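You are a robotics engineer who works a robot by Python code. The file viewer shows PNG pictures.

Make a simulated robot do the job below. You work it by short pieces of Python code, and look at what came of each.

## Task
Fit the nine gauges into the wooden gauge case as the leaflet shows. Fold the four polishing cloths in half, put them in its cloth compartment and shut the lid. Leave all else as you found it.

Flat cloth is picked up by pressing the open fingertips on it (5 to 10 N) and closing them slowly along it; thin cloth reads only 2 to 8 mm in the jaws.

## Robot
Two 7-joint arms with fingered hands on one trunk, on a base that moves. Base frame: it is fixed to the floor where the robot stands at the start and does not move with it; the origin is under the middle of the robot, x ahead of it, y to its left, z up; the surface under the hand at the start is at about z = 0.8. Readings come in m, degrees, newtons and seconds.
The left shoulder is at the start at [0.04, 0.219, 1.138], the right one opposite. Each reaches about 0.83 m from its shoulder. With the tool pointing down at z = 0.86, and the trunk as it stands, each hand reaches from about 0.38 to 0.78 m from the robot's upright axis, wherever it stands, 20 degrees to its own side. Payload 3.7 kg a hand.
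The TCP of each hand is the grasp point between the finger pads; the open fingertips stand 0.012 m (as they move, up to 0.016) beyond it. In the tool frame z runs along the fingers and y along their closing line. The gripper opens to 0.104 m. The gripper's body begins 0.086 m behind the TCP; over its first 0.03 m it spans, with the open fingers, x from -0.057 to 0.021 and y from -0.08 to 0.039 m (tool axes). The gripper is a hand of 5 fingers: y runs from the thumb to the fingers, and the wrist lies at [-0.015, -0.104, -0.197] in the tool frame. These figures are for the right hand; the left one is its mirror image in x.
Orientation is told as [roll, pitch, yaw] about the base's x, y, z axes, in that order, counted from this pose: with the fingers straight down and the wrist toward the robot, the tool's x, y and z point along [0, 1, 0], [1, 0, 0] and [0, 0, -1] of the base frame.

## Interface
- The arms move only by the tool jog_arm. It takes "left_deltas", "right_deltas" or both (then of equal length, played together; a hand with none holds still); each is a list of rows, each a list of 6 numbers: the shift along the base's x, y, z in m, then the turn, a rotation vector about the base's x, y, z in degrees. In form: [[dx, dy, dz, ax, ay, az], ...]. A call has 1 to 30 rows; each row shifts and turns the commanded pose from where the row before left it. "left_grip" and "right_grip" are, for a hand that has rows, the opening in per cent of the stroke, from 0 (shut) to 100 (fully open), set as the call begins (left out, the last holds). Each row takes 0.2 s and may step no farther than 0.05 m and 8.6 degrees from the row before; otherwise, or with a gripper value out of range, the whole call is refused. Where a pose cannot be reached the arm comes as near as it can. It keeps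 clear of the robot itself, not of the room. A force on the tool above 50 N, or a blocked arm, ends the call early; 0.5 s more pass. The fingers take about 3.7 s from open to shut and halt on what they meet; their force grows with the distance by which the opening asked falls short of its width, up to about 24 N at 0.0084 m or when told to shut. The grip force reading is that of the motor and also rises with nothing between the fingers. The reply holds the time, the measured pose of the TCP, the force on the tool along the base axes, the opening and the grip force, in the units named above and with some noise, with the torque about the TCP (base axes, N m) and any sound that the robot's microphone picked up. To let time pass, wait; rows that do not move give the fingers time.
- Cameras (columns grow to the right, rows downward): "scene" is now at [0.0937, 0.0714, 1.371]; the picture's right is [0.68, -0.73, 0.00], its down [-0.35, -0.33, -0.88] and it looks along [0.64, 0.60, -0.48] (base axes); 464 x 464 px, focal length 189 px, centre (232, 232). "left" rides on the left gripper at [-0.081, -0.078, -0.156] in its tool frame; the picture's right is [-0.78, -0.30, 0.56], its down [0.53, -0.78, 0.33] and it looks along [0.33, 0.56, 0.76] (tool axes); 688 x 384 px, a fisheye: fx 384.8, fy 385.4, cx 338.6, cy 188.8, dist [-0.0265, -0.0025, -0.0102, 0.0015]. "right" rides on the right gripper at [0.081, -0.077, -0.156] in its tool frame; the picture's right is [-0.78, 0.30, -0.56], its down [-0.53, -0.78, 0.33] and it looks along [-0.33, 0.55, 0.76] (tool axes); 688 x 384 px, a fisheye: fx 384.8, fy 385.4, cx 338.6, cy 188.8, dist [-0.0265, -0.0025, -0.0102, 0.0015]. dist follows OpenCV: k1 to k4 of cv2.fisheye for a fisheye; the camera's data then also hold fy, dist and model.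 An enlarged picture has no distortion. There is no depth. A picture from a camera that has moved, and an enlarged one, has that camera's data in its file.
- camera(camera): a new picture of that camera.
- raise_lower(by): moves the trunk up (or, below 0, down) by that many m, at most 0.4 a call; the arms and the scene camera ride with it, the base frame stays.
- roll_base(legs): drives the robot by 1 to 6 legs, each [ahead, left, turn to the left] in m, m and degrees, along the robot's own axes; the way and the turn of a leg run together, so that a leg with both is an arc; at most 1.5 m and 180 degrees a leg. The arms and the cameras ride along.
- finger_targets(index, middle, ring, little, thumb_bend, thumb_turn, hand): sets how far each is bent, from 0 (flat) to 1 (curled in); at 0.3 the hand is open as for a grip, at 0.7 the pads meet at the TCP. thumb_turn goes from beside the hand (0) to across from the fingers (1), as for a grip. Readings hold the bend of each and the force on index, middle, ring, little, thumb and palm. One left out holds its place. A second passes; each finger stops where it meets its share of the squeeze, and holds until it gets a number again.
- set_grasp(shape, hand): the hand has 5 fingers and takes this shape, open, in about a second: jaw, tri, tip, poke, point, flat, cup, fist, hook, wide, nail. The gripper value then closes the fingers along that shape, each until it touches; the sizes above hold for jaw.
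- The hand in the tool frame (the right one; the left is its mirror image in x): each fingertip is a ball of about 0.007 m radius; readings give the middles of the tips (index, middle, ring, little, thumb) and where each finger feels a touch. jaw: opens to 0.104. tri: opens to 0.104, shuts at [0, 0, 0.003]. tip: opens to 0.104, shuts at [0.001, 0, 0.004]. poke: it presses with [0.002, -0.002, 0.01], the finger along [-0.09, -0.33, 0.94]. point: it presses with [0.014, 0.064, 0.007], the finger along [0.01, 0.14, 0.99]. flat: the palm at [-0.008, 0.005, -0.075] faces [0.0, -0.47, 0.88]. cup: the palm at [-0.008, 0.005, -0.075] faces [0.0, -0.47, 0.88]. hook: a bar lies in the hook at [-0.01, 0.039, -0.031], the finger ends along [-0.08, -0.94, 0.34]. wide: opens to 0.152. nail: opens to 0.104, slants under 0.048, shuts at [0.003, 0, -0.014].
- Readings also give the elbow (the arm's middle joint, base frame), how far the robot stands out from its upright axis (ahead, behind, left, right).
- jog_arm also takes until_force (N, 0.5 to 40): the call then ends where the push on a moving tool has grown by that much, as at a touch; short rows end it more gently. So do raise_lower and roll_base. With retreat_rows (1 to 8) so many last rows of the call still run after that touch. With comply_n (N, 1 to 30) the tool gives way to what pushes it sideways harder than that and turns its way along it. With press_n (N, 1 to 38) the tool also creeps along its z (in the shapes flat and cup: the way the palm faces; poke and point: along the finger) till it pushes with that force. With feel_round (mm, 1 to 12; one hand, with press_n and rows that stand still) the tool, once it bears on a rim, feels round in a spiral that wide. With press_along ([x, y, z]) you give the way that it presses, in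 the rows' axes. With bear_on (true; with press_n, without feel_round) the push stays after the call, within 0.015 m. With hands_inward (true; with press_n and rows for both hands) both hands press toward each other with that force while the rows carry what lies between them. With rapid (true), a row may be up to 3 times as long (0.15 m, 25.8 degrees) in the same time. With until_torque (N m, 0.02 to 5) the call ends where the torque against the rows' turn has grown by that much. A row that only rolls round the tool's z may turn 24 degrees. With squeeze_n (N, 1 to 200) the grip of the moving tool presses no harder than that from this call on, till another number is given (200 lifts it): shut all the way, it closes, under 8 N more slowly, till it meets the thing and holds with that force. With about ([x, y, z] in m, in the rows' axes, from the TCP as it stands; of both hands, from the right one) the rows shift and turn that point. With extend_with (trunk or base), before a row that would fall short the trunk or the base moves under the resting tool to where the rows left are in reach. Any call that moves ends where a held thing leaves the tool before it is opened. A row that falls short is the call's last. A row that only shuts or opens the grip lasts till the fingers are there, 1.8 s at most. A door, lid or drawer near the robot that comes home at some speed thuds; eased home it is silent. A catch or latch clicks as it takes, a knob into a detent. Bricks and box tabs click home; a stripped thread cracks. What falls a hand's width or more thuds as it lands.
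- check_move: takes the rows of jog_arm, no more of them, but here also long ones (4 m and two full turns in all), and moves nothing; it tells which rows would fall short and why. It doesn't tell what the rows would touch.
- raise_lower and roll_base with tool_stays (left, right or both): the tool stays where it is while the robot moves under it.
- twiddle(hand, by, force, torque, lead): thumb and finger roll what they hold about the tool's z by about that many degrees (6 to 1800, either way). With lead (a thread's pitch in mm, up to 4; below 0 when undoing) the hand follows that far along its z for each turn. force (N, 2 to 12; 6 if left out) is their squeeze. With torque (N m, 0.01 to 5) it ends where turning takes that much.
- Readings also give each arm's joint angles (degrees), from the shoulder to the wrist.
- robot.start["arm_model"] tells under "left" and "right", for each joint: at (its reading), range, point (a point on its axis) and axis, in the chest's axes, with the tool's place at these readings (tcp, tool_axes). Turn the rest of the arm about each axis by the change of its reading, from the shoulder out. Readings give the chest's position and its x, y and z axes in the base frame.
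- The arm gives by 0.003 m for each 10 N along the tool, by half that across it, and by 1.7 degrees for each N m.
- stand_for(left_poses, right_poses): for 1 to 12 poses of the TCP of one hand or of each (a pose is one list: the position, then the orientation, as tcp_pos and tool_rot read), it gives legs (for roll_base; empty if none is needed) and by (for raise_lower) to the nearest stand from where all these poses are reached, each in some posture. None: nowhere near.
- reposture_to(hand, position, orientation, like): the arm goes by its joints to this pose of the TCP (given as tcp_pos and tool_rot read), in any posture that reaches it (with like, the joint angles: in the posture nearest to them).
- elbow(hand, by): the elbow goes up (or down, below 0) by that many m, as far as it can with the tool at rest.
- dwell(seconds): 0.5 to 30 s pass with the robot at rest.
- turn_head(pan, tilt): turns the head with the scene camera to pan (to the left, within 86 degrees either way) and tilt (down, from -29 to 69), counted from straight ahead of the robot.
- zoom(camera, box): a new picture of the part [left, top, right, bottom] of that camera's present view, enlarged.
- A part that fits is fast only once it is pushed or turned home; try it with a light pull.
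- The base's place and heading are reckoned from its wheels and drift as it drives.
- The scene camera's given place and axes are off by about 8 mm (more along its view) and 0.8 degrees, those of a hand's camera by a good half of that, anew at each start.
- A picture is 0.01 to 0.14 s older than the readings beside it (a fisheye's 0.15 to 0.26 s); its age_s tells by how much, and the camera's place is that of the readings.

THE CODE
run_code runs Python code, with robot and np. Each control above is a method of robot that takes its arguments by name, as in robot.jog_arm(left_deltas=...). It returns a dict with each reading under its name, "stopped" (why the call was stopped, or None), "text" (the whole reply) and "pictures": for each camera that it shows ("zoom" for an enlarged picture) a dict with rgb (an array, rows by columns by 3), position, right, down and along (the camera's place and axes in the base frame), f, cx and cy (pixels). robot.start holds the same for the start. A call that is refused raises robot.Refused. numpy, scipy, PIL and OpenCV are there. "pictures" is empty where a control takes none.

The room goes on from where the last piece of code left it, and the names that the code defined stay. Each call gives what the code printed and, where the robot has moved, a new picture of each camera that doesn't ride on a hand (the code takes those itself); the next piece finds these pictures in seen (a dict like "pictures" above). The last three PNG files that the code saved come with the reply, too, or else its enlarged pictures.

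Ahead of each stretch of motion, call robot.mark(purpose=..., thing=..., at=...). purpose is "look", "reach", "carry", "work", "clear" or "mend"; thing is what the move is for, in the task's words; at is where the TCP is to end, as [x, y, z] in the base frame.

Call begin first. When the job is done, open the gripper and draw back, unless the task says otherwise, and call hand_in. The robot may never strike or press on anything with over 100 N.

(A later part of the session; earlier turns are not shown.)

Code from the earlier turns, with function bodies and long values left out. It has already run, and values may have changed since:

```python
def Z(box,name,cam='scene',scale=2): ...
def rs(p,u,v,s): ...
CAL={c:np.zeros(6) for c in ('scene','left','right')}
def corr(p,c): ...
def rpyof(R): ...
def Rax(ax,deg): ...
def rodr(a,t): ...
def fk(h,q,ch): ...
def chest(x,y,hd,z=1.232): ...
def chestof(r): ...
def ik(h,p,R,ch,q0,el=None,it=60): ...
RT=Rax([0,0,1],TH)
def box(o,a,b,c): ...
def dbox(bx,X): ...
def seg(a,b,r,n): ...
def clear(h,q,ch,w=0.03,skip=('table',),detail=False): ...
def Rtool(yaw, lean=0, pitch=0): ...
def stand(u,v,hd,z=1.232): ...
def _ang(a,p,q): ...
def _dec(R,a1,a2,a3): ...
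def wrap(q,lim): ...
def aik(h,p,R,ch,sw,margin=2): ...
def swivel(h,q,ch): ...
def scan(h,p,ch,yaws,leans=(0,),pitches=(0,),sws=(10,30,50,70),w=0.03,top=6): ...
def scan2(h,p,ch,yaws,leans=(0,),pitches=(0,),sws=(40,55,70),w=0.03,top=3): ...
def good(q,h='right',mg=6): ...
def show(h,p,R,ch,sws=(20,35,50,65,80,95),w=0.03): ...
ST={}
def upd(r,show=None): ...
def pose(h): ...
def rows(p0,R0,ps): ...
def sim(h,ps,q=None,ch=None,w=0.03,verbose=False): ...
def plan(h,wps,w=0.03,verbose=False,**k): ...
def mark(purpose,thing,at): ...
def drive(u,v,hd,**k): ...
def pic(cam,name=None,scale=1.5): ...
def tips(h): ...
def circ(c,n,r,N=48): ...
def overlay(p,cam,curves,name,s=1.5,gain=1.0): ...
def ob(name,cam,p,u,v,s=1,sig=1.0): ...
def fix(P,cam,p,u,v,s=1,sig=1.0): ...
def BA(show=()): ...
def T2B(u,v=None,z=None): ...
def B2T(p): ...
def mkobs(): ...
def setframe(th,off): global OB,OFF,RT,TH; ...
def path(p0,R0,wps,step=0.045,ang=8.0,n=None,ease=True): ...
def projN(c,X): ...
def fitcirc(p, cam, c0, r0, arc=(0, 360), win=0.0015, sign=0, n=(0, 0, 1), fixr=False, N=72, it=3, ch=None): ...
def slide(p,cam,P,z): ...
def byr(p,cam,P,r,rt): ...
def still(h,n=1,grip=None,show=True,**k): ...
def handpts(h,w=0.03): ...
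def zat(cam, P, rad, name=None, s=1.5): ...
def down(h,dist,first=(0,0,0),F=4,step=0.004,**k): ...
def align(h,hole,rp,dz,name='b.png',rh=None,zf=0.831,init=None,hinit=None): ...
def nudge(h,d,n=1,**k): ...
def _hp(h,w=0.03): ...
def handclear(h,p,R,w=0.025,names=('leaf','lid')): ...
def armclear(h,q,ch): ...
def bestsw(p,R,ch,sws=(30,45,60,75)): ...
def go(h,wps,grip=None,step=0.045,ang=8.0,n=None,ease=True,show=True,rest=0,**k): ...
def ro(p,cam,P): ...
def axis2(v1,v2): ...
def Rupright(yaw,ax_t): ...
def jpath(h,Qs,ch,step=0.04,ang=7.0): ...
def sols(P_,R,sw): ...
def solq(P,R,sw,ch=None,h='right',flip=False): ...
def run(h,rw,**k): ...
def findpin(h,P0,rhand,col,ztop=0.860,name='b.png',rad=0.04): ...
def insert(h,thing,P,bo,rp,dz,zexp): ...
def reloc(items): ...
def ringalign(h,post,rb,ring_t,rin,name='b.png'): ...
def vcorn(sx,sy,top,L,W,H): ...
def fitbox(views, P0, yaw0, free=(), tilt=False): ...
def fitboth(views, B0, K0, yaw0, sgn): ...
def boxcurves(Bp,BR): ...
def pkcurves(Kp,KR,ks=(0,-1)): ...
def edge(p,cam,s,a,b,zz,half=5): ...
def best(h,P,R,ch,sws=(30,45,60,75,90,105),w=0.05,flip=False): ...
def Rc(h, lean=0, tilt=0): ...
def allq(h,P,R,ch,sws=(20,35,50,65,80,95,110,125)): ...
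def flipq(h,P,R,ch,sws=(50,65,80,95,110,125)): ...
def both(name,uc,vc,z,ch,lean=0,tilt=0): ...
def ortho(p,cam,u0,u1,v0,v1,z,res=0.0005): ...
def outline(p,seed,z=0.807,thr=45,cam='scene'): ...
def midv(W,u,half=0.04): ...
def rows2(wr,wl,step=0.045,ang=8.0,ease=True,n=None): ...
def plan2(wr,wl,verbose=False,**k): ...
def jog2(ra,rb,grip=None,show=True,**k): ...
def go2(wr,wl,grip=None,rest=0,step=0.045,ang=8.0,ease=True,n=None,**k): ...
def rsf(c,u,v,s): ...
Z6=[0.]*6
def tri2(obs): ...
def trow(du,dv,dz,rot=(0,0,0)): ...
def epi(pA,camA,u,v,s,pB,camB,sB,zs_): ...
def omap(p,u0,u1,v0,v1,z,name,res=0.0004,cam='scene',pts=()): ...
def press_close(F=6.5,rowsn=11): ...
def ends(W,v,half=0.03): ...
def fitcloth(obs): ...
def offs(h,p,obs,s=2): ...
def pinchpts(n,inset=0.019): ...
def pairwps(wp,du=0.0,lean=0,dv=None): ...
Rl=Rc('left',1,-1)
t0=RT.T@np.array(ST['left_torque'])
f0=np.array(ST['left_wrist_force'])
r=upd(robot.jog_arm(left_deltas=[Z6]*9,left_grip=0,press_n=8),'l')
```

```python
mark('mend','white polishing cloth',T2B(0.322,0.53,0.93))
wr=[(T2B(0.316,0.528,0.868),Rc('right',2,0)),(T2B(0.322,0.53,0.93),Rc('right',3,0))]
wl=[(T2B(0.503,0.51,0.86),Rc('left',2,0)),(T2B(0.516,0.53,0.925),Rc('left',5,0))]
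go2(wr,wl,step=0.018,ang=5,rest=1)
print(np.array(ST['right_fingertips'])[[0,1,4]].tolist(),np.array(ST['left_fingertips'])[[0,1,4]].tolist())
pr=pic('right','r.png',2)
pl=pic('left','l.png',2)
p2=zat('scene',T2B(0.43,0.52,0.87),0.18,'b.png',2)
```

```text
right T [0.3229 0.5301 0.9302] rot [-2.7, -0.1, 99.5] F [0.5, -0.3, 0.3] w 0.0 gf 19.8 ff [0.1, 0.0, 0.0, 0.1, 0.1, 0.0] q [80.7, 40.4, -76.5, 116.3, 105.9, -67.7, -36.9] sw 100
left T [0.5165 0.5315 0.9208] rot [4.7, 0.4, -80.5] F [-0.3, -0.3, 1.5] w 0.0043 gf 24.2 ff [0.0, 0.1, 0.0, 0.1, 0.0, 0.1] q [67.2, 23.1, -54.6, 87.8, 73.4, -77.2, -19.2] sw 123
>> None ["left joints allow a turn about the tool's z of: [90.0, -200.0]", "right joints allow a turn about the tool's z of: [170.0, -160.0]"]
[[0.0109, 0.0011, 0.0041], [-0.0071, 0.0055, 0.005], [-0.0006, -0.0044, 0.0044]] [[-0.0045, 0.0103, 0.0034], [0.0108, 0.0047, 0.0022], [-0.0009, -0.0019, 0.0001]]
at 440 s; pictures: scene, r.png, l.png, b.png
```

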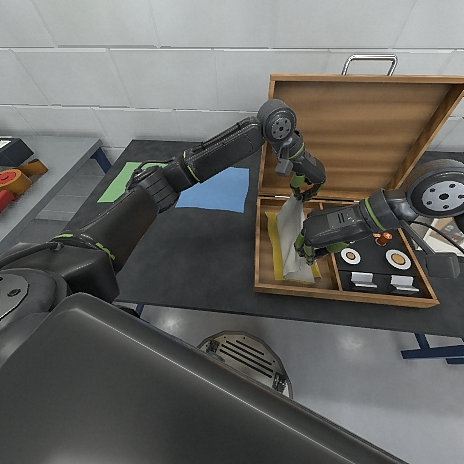

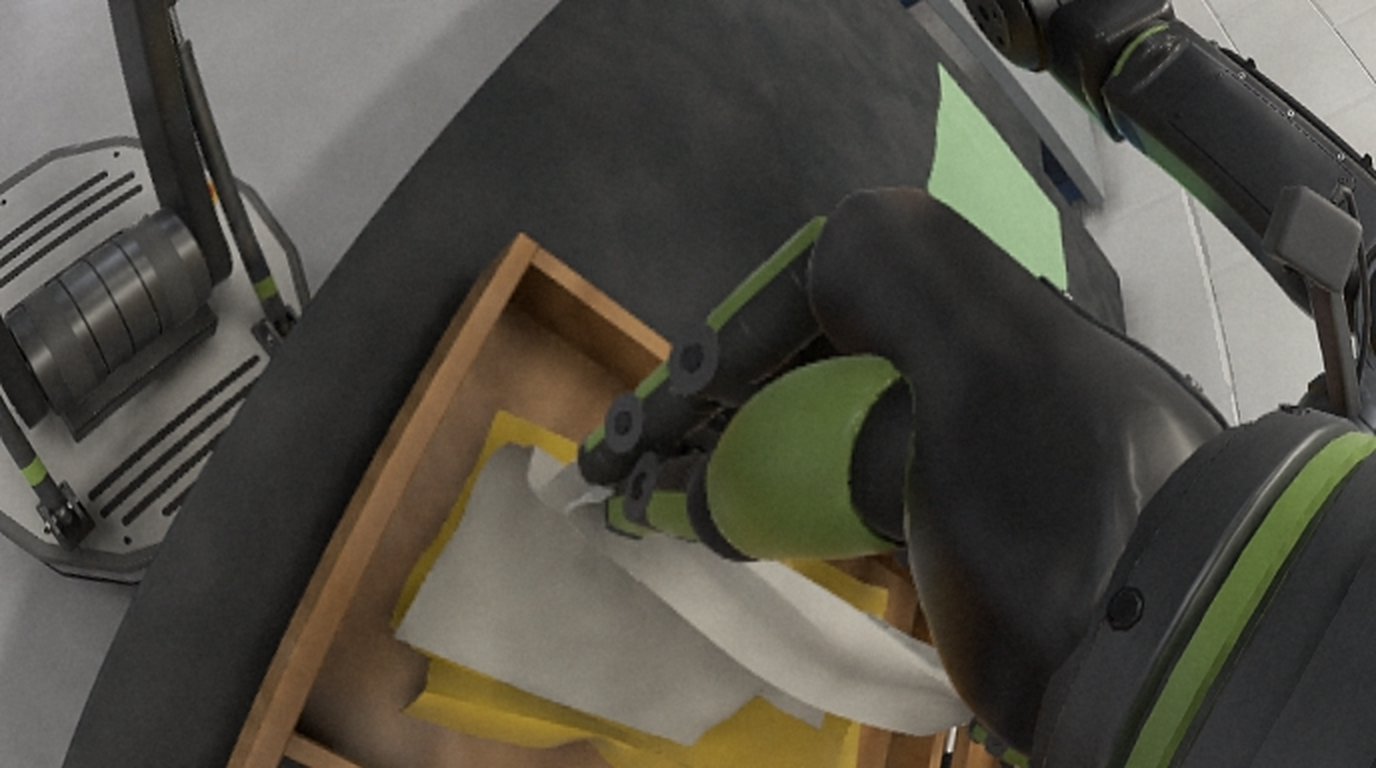

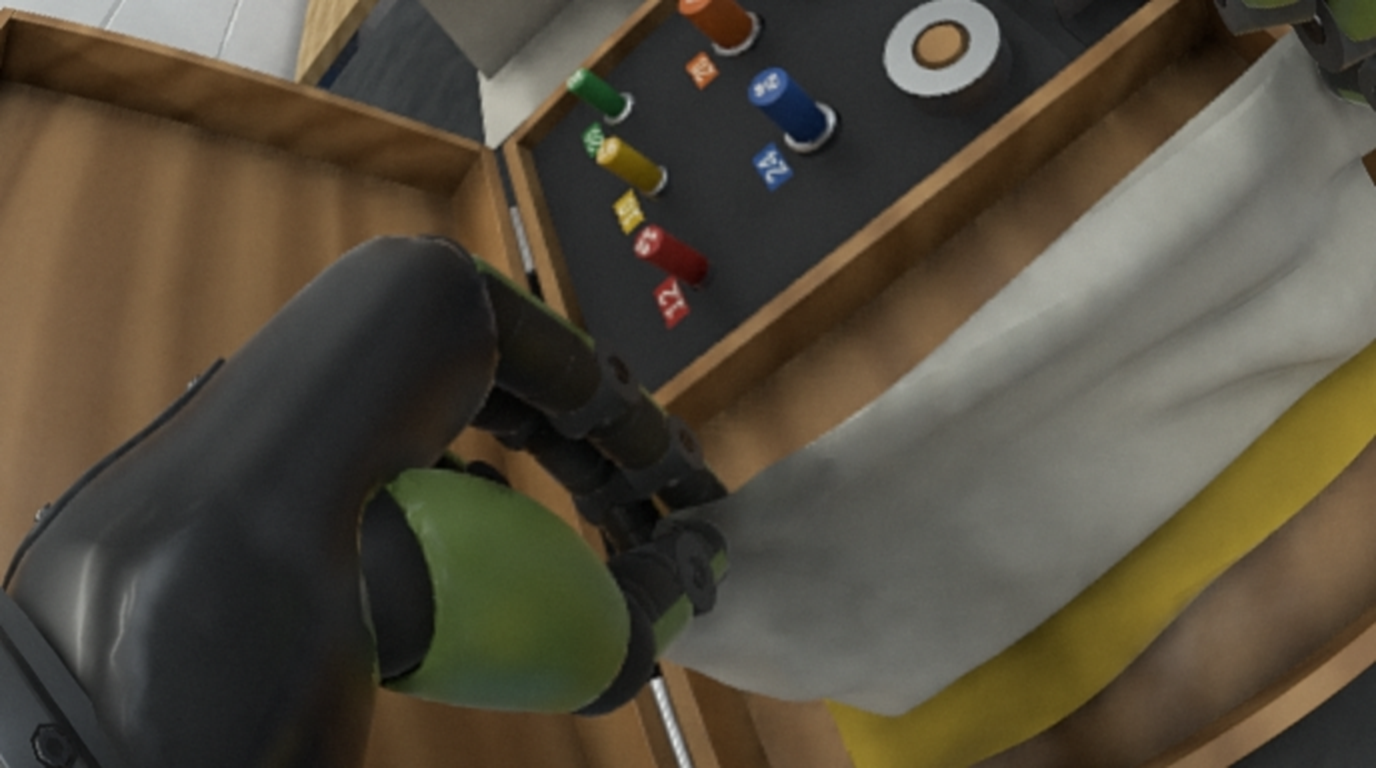

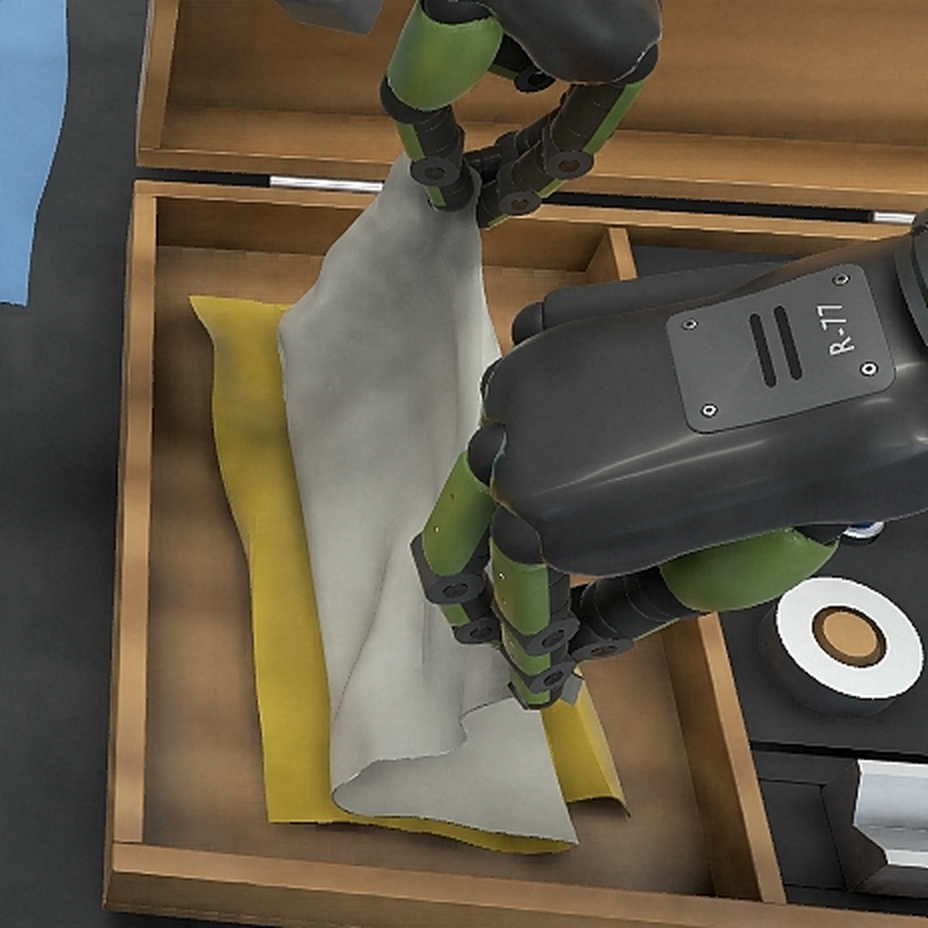

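```python
def SP(vz,ur=0.326,ul=0.528,tr=None,tl=None,lr=3,ll=5):
    wr=[(T2B(ur,v,z),Rc('right',lr,a)) for v,z,a,b in vz]; wl=[(T2B(ul,v,z-0.003),Rc('left',ll,b)) for v,z,a,b in vz]; return wr,wl
up=[(0.515,0.99,4,-6),(0.478,1.065,8,-12)]
lay=[(0.472,1.04,6,-12),(0.53,1.01,0,-12),(0.585,0.965,-6,-12),(0.60,0.935,-6,-10),(0.555,0.915,0,-4),(0.51,0.875,5,2),(0.493,0.84,3,1)]
plan2(*SP(up),step=0.025)
plan2(*SP(up+lay),step=0.035,verbose=True)
```

```text
sim worst (np.float64(0.231), 'table/arm', 0) err 0.0002 end q [ 89.  46. -64. 107. 126. -80. -43.] sw 107 rows 8
sim worst (np.float64(0.047), 'lid/hand', 1) err 0.0001 end q [ 79.  16. -47.  79.  79. -77. -19.] sw 129 rows 8
every row is in reach
left fingertips at the last pose, as now bent (base frame): [[0.459, 0.565, 1.06], [0.474, 0.573, 1.062], [0.478, 0.597, 1.126], [0.488, 0.602, 1.132], [0.461, 0.578, 1.061]]
right fingertips at the last pose, as now bent (base frame): [[0.251, 0.543, 1.06], [0.268, 0.55, 1.061], [0.285, 0.534, 1.131], [0.297, 0.533, 1.135], [0.264, 0.539, 1.06]]
0 [0.3242 0.5267 0.948 ] [ 82.  41. -75. 115. 109. -69. -37.] 101 0.233 table/arm 0.0
1 [0.3259 0.5182 0.9799] [ 84.  42. -72. 114. 114. -71. -39.] 102 0.245 table/arm 0.0
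2 [0.326  0.5073 1.0111] [ 86.  43. -69. 112. 118. -74. -40.] 104 0.25 lid/hand 0.0
3 [0.326  0.4943 1.0415] [ 88.  44. -66. 110. 123. -77. -41.] 106 0.256 lid/hand 0.0
4 [0.326  0.476  1.0619] [ 89.  46. -64. 107. 126. -80. -43.] 107 0.259 lid/hand 0.0
5 [0.326  0.4777 1.0315] [ 88.  46. -67. 109. 122. -78. -43.] 105 0.254 lid/hand 0.0
6 [0.326  0.5083 1.0193] [ 89.  41. -69. 112. 118. -76. -38.] 103 0.252 lid/hand 0.0
7 [0.326  0.5379 1.0049] [ 90.  37. -72. 113. 113. -74. -32.] 101 0.249 lid/hand 0.0
8 [0.326  0.5648 0.9857] [ 90.  32. -76. 114. 108. -72. -27.] 99 0.246 lid/hand 0.0
9 [0.326  0.5873 0.9617] [ 90.  27. -79. 114. 103. -70. -23.] 97 0.241 lid/hand 0.0
10 [0.326  0.5989 0.9321] [ 87.  26. -82. 115.  99. -67. -23.] 96 0.236 lid/hand 0.0
11 [0.326  0.5682 0.9204] [ 83.  33. -81. 116. 101. -65. -30.] 98 0.227 table/arm 0.0
12 [0.326  0.5395 0.9045] [ 79.  39. -80. 116. 104. -63. -38.] 99 0.217 table/arm 0.0
13 [0.326  0.5154 0.882 ] [ 74.  44. -79. 114. 106. -62. -47.] 99 0.21 table/arm 0.0
14 [0.326  0.4982 0.8539] [ 71.  46. -81. 112. 105. -61. -52.] 98 0.194 table/arm 0.0
15 [0.326 0.493 0.84 ] [ 70.  46. -81. 112. 104. -60. -53.] 98 0.182 table/arm 0.0
sim worst (np.float64(0.182), 'table/arm', 15) err 0.0 end q [ 70.  46. -81. 112. 104. -60. -53.] sw 98 rows 16
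0 [0.5208 0.5283 0.9385] [ 68.  23. -53.  87.  75. -77. -20.] 124 0.048 lid/hand 0.0
1 [0.5269 0.5202 0.9704] [ 71.  22. -51.  86.  77. -77. -20.] 125 0.047 lid/hand 0.0
2 [0.528  0.5096 1.0022] [ 73.  21. -49.  84.  78. -78. -20.] 127 0.052 lid/hand 0.0
3 [0.528  0.4968 1.0332] [ 76.  19. -48.  82.  79. -78. -19.] 128 0.057 lid/hand 0.0
4 [0.528  0.4794 1.0616] [ 79.  16. -47.  79.  79. -78. -19.] 129 0.062 lid/hand 0.0
5 [0.528  0.4741 1.0316] [ 75.  17. -48.  80.  78. -75. -19.] 129 0.057 lid/hand 0.0
6 [0.528  0.5042 1.0176] [ 72.  22. -47.  86.  79. -75. -20.] 129 0.055 lid/hand 0.0
7 [0.528  0.5347 1.004 ] [ 69.  26. -45.  90.  80. -75. -21.] 128 0.052 lid/hand 0.0
8 [0.528  0.5622 0.9848] [ 65.  31. -44.  94.  82. -74. -23.] 128 0.049 lid/hand 0.0
9 [0.528  0.5857 0.961 ] [ 61.  35. -43.  96.  83. -72. -26.] 127 0.045 lid/hand 0.0
10 [0.528  0.5999 0.931 ] [ 58.  37. -44.  97.  82. -71. -27.] 125 0.04 lid/hand 0.0
11 [0.528  0.5699 0.9179] [ 61.  31. -48.  93.  77. -73. -25.] 125 0.038 lid/hand 0.0
12 [0.528  0.5405 0.9022] [ 63.  25. -52.  88.  73. -74. -24.] 124 0.035 lid/hand 0.0
13 [0.528  0.5159 0.8796] [ 64.  20. -56.  82.  70. -74. -23.] 124 0.031 lid/hand 0.0
14 [0.528  0.4983 0.8511] [ 63.  17. -57.  78.  68. -71. -25.] 124 0.026 lid/hand 0.0
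15 [0.528 0.493 0.837] [ 61.  16. -58.  76.  67. -69. -26.] 124 0.024 lid/hand 0.0
sim worst (np.float64(0.024), 'lid/hand', 15) err 0.0 end q [ 61.  16. -58.  76.  67. -69. -26.] sw 124 rows 16
every row is in reach
left fingertips at the last pose, as now bent (base frame): [[0.456, 0.58, 0.832], [0.471, 0.588, 0.836], [0.478, 0.597, 0.904], [0.489, 0.601, 0.91], [0.458, 0.593, 0.837]]
right fingertips at the last pose, as now bent (base frame): [[0.248, 0.557, 0.835], [0.265, 0.564, 0.835], [0.281, 0.554, 0.907], [0.293, 0.554, 0.911], [0.261, 0.553, 0.835]]
at 444 s; pictures: scene
```

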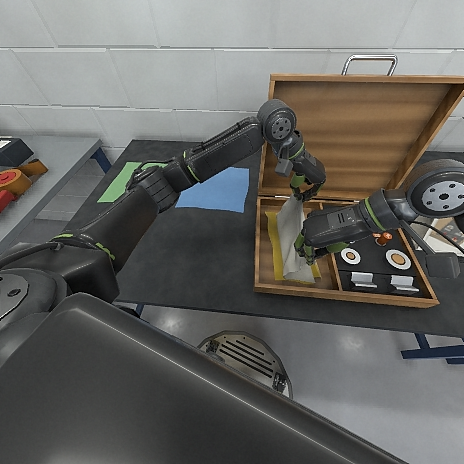

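```python
mark('mend','white polishing cloth',T2B(0.326,0.478,1.065))
go2(*SP(up,ul=0.526),step=0.025,rest=2)
pr=pic('right','r.png',2)
pl=pic('left','l.png',2)
p2=zat('scene',T2B(0.43,0.5,0.93),0.2,'b.png',2)
```

```text
right T [0.3254 0.477  1.0653] rot [-3.3, -7.8, 99.6] F [2.7, 0.1, 0.0] w 0.0 gf 20.1 ff [0.1, 0.0, 0.0, 0.1, 0.0, 0.1] q [90.1, 46.5, -64.8, 107.3, 127.0, -79.2, -43.5] sw 107
left T [0.5259 0.4764 1.0628] rot [5.0, -11.8, -80.3] F [-2.8, -0.5, 1.8] w 0.0043 gf 24.4 ff [0.1, 0.1, 0.0, 0.0, 0.0, 0.0] q [79.3, 16.0, -47.8, 79.2, 79.3, -77.1, -17.8] sw 128
>> None ["left joints allow a turn about the tool's z of: [60.0, -170.0]", "right joints allow a turn about the tool's z of: [240.0, -140.0]"]
at 451 s; pictures: scene, r.png, l.png, b.png
```

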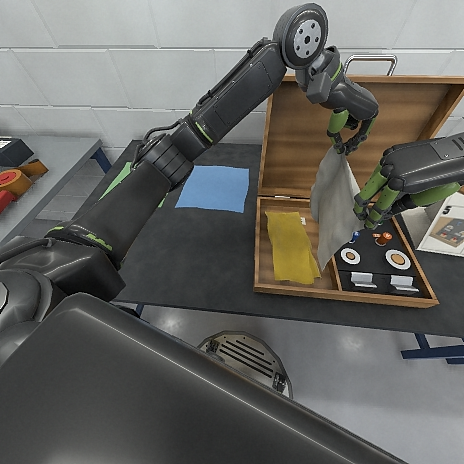

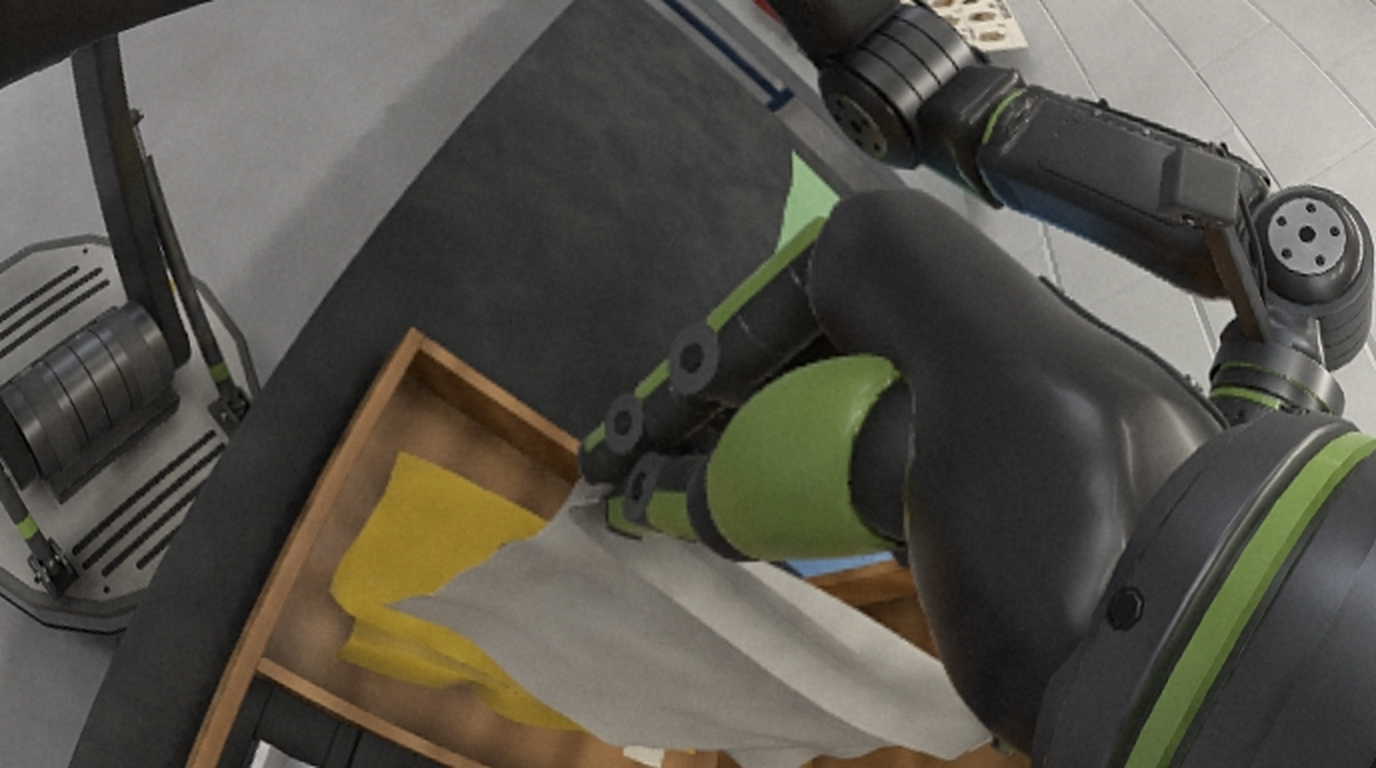

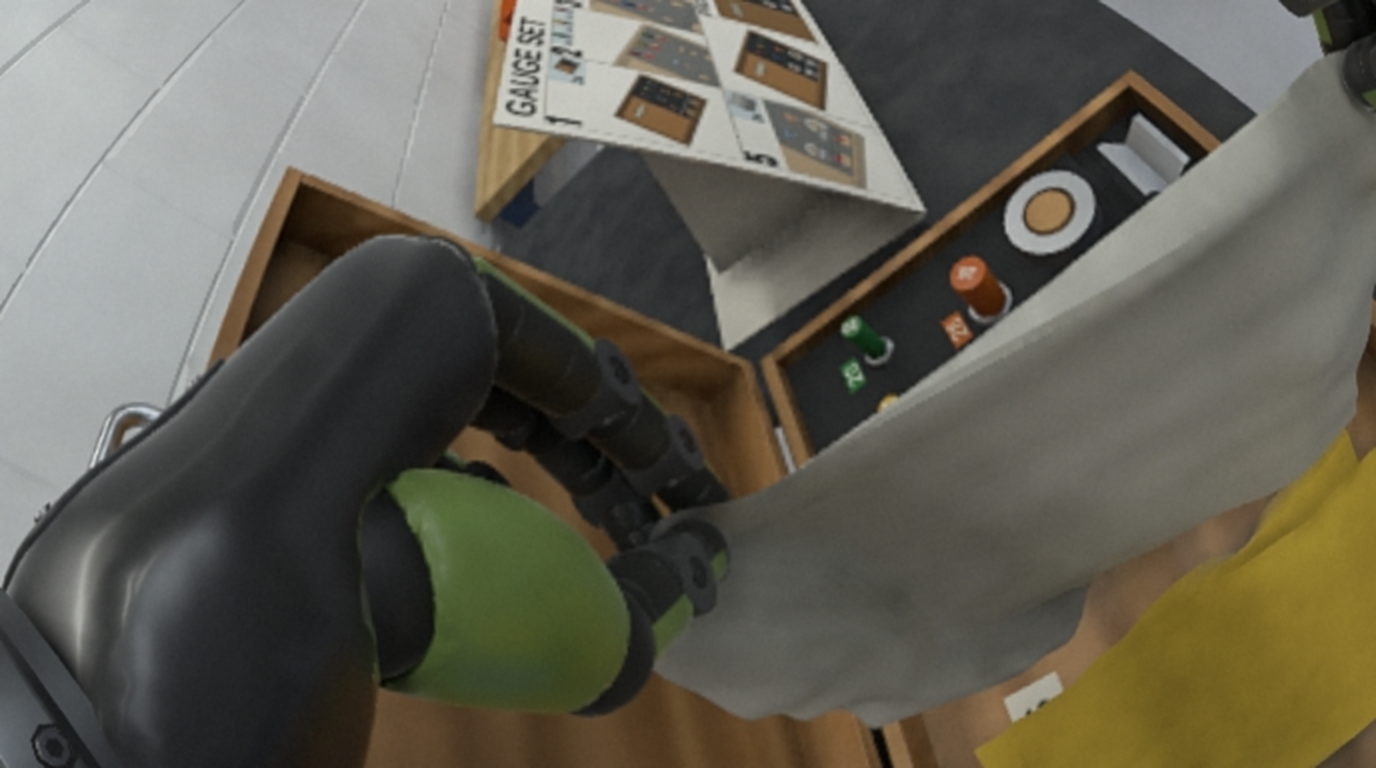

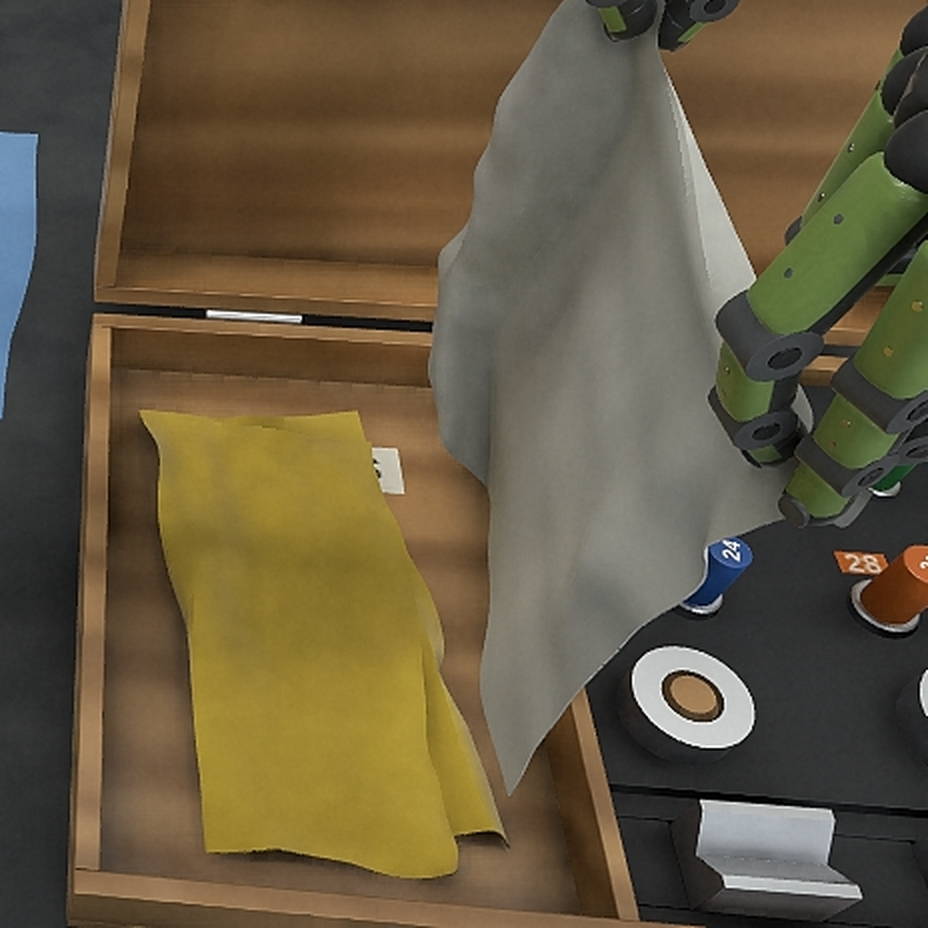

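```python
p1=Z((300,230,520,384),'a.png','right',2)
p3=Z((400,230,580,384),'c.png','left',2)
p4=zat('scene',T2B(0.5,0.485,0.89),0.08,'b.png',2)
```

```text
at 458 s; pictures: a.png, c.png, b.png
```

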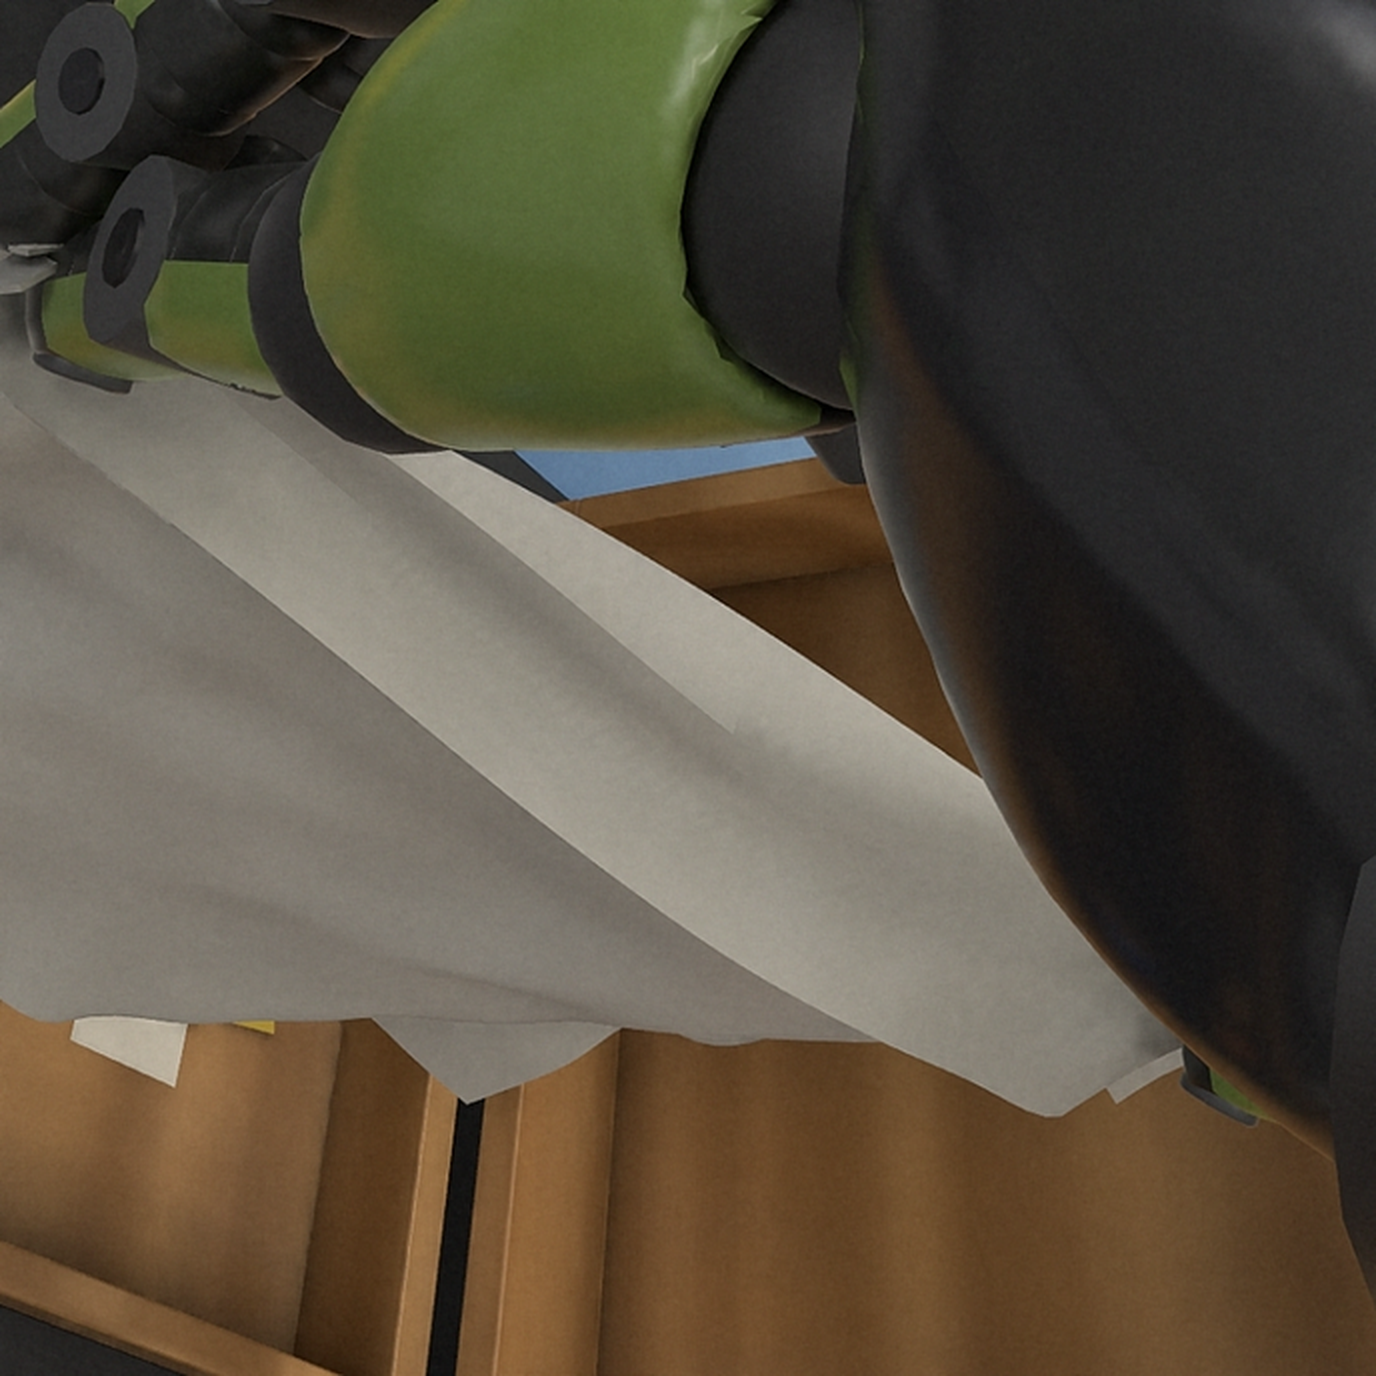

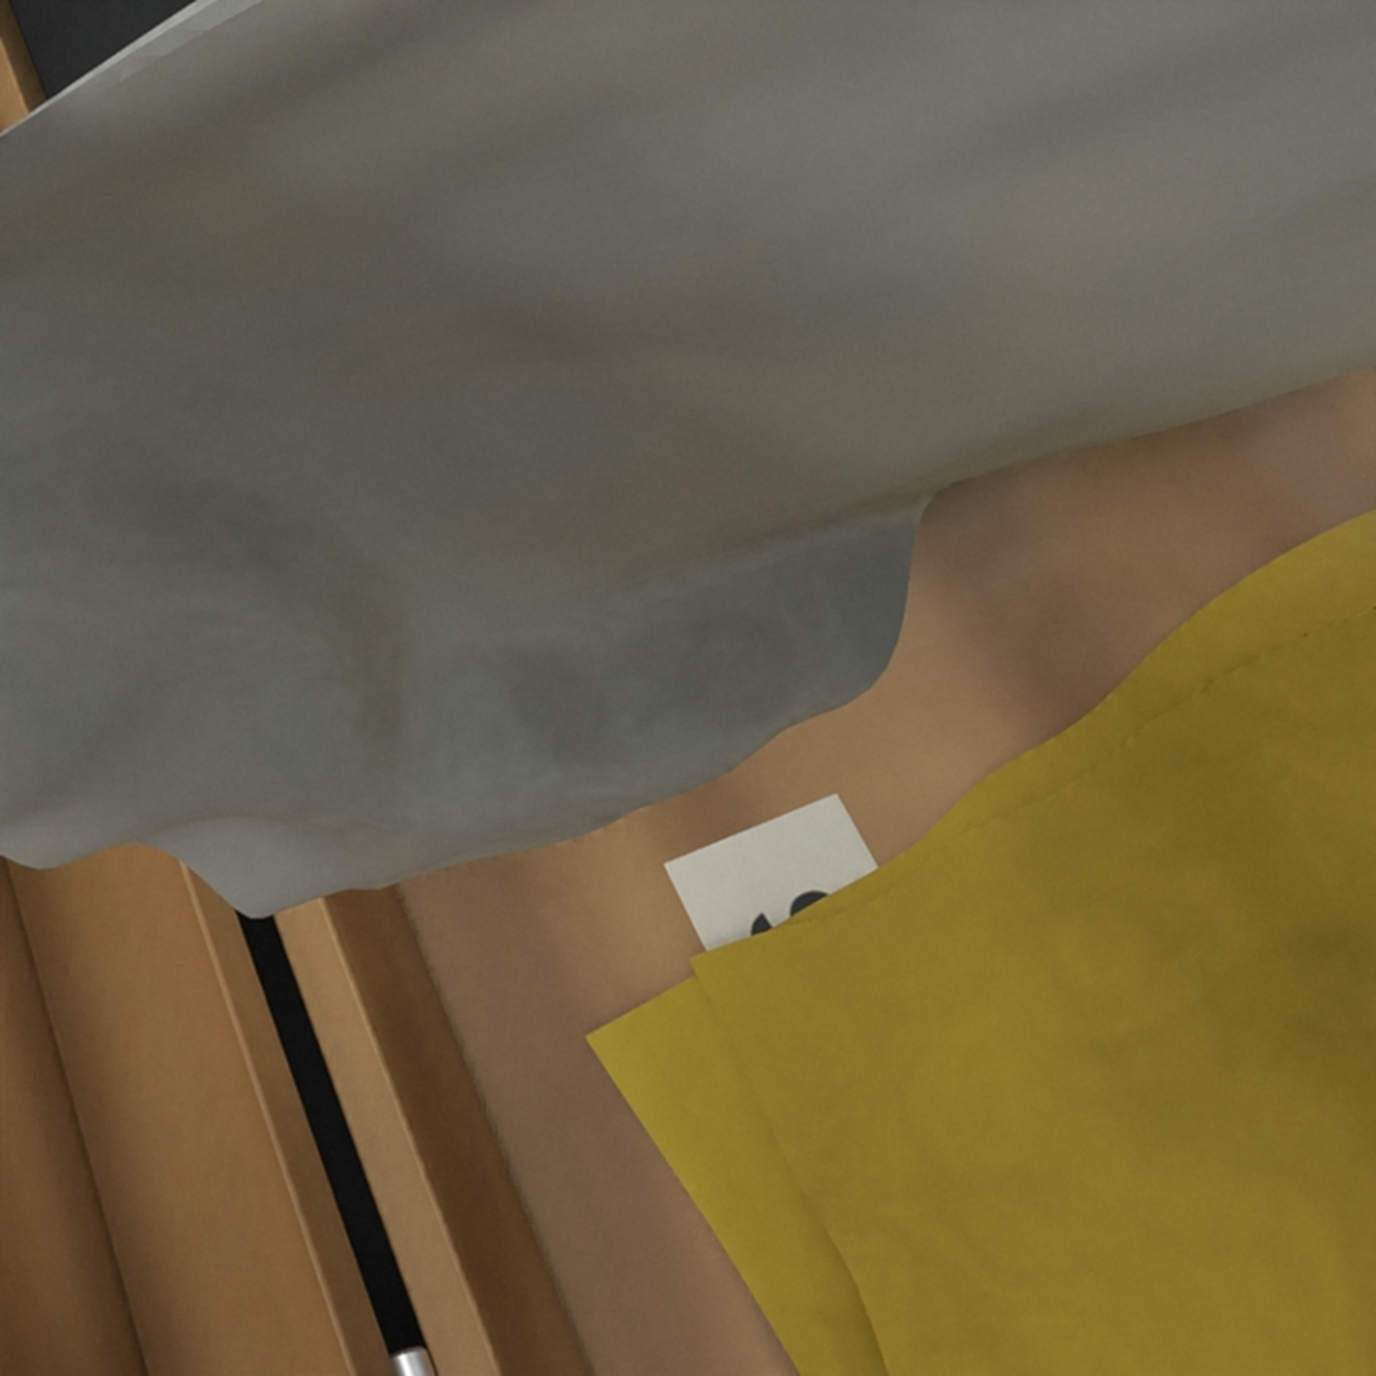

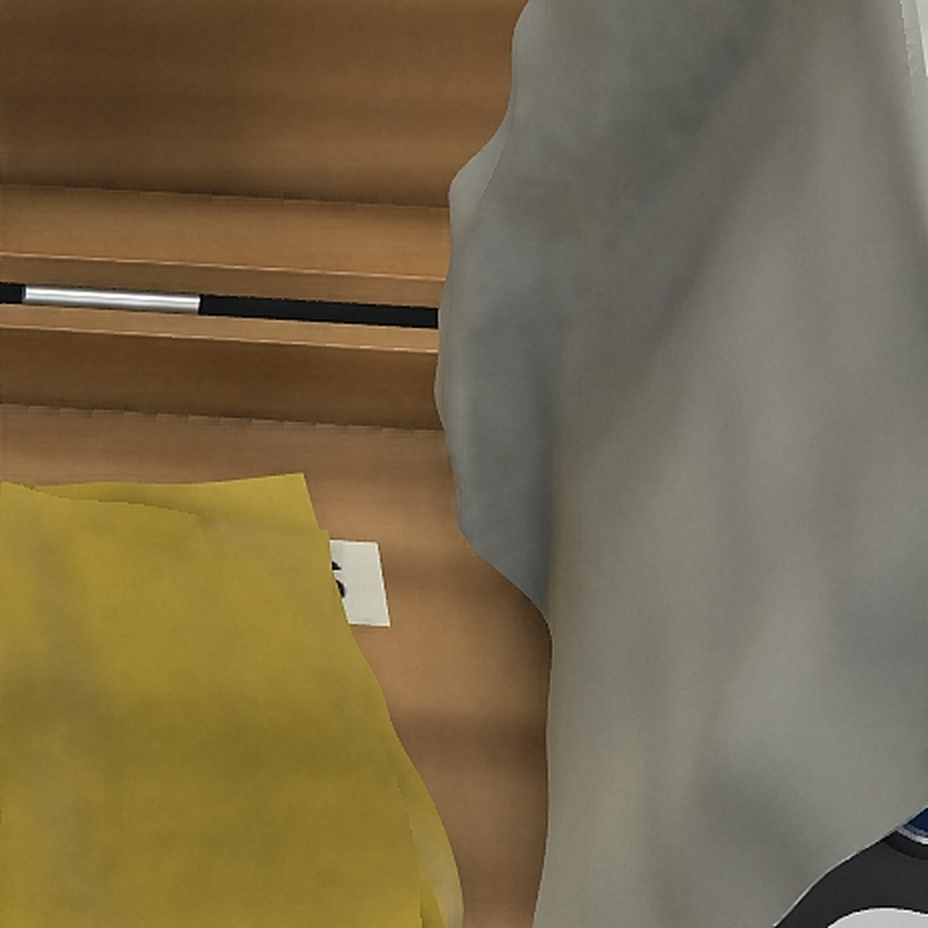

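```python
print('A',tri2([(p3,'left',258,915,2),(p4,'scene',452,190,2)]))
print('B',tri2([(p3,'left',880,680,2),(p4,'scene',462,535,2)]))
print('B2',tri2([(p3,'left',930,495,2),(p4,'scene',550,630,2)]))
print('near',tri2([(pr,'right',388,605,2),(p2,'scene',510,795,2)]))
c=corr(p1,CAL['right'])
for n,a in [('corner',(470,1103)),('cl',(375,1020)),('cr',(620,1030)),('hem',(50,1020)),('bump',(720,1043))]:
    o,d=rs(c,*a,2);o=B2T(o);d=RT.T@d
    print(n,[ (o+d*(u-o[0])/d[0]).round(3).tolist() for u in (0.46,0.49,0.52,0.55)])
```

```text
A (array([0.5516, 0.5012, 0.9326]), np.float64(22.5))
B (array([0.4816, 0.4914, 0.8855]), np.float64(12.6))
B2 (array([0.466 , 0.4686, 0.8703]), np.float64(15.7))
near (array([0.3244, 0.4803, 0.8661]), np.float64(5.0))
corner [[0.46, 0.444, 0.986], [0.49, 0.454, 0.956], [0.52, 0.464, 0.925], [0.55, 0.474, 0.894]]
cl [[0.46, 0.456, 0.965], [0.49, 0.468, 0.931], [0.52, 0.479, 0.897], [0.55, 0.491, 0.864]]
cr [[0.46, 0.452, 1.012], [0.49, 0.463, 0.985], [0.52, 0.474, 0.958], [0.55, 0.485, 0.931]]
hem [[0.46, 0.461, 0.88], [0.49, 0.473, 0.835], [0.52, 0.486, 0.789], [0.55, 0.498, 0.744]]
bump [[0.46, 0.45, 1.029], [0.49, 0.46, 1.004], [0.52, 0.471, 0.979], [0.55, 0.482, 0.955]]
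at 458 s; pictures: none, as the robot has not moved
```

```python
wp=[(0.460,1.035,1.022,4,-10),(0.462,1.012,0.993,2,-10),(0.51,0.993,0.978,-2,-12),(0.565,0.963,0.953,-6,-14),(0.603,0.93,0.925,-8,-14)]
wr=[(T2B(0.328,v,zr),Rc('right',3,a)) for v,zr,zl,a,b in wp]; wl=[(T2B(0.525,v,zl),Rc('left',5,b)) for v,zr,zl,a,b in wp]
plan2(wr,wl,step=0.02)
mark('mend','white polishing cloth',T2B(0.328,0.603,0.93))
go2(wr,wl,step=0.02,rest=1)
pr=pic('right','r.png',2)
pl=pic('left','l.png',2)
p2=zat('scene',T2B(0.43,0.52,0.87),0.18,'b.png',2)
```

```text
sim worst (np.float64(0.234), 'lid/hand', 12) err 0.0001 end q [ 88.  23. -83. 114.  98. -68. -21.] sw 95 rows 13
sim worst (np.float64(0.042), 'lid/hand', 12) err 0.0001 end q [ 54.  39. -43.  99.  84. -66. -30.] sw 124 rows 13
every row is in reach
left fingertips at the last pose, as now bent (base frame): [[0.436, 0.689, 0.922], [0.45, 0.697, 0.924], [0.454, 0.724, 0.988], [0.464, 0.729, 0.993], [0.437, 0.702, 0.923]]
right fingertips at the last pose, as now bent (base frame): [[0.233, 0.665, 0.925], [0.25, 0.673, 0.924], [0.263, 0.677, 0.996], [0.275, 0.677, 1.001], [0.245, 0.663, 0.926]]
right T [0.3276 0.6038 0.9295] rot [-2.7, 7.7, 99.9] F [1.0, 0.0, 0.2] w 0.0 gf 20.1 ff [0.0, 0.1, 0.0, 0.0, 0.0, 0.0] q [87.7, 24.0, -83.1, 113.8, 98.2, -67.9, -21.5] sw 95
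left T [0.5256 0.6044 0.9235] rot [5.0, -14.1, -80.3] F [-1.6, -0.2, 1.9] w 0.004 gf 24.5 ff [0.0, 0.1, 0.0, 0.0, 0.0, 0.0] q [54.3, 38.9, -43.2, 98.8, 83.8, -66.3, -29.3] sw 124
>> None ["left joints allow a turn about the tool's z of: [150.0, -180.0]", "right joints allow a turn about the tool's z of: [170.0, -160.0]"]
at 470 s; pictures: scene, r.png, l.png, b.png
```

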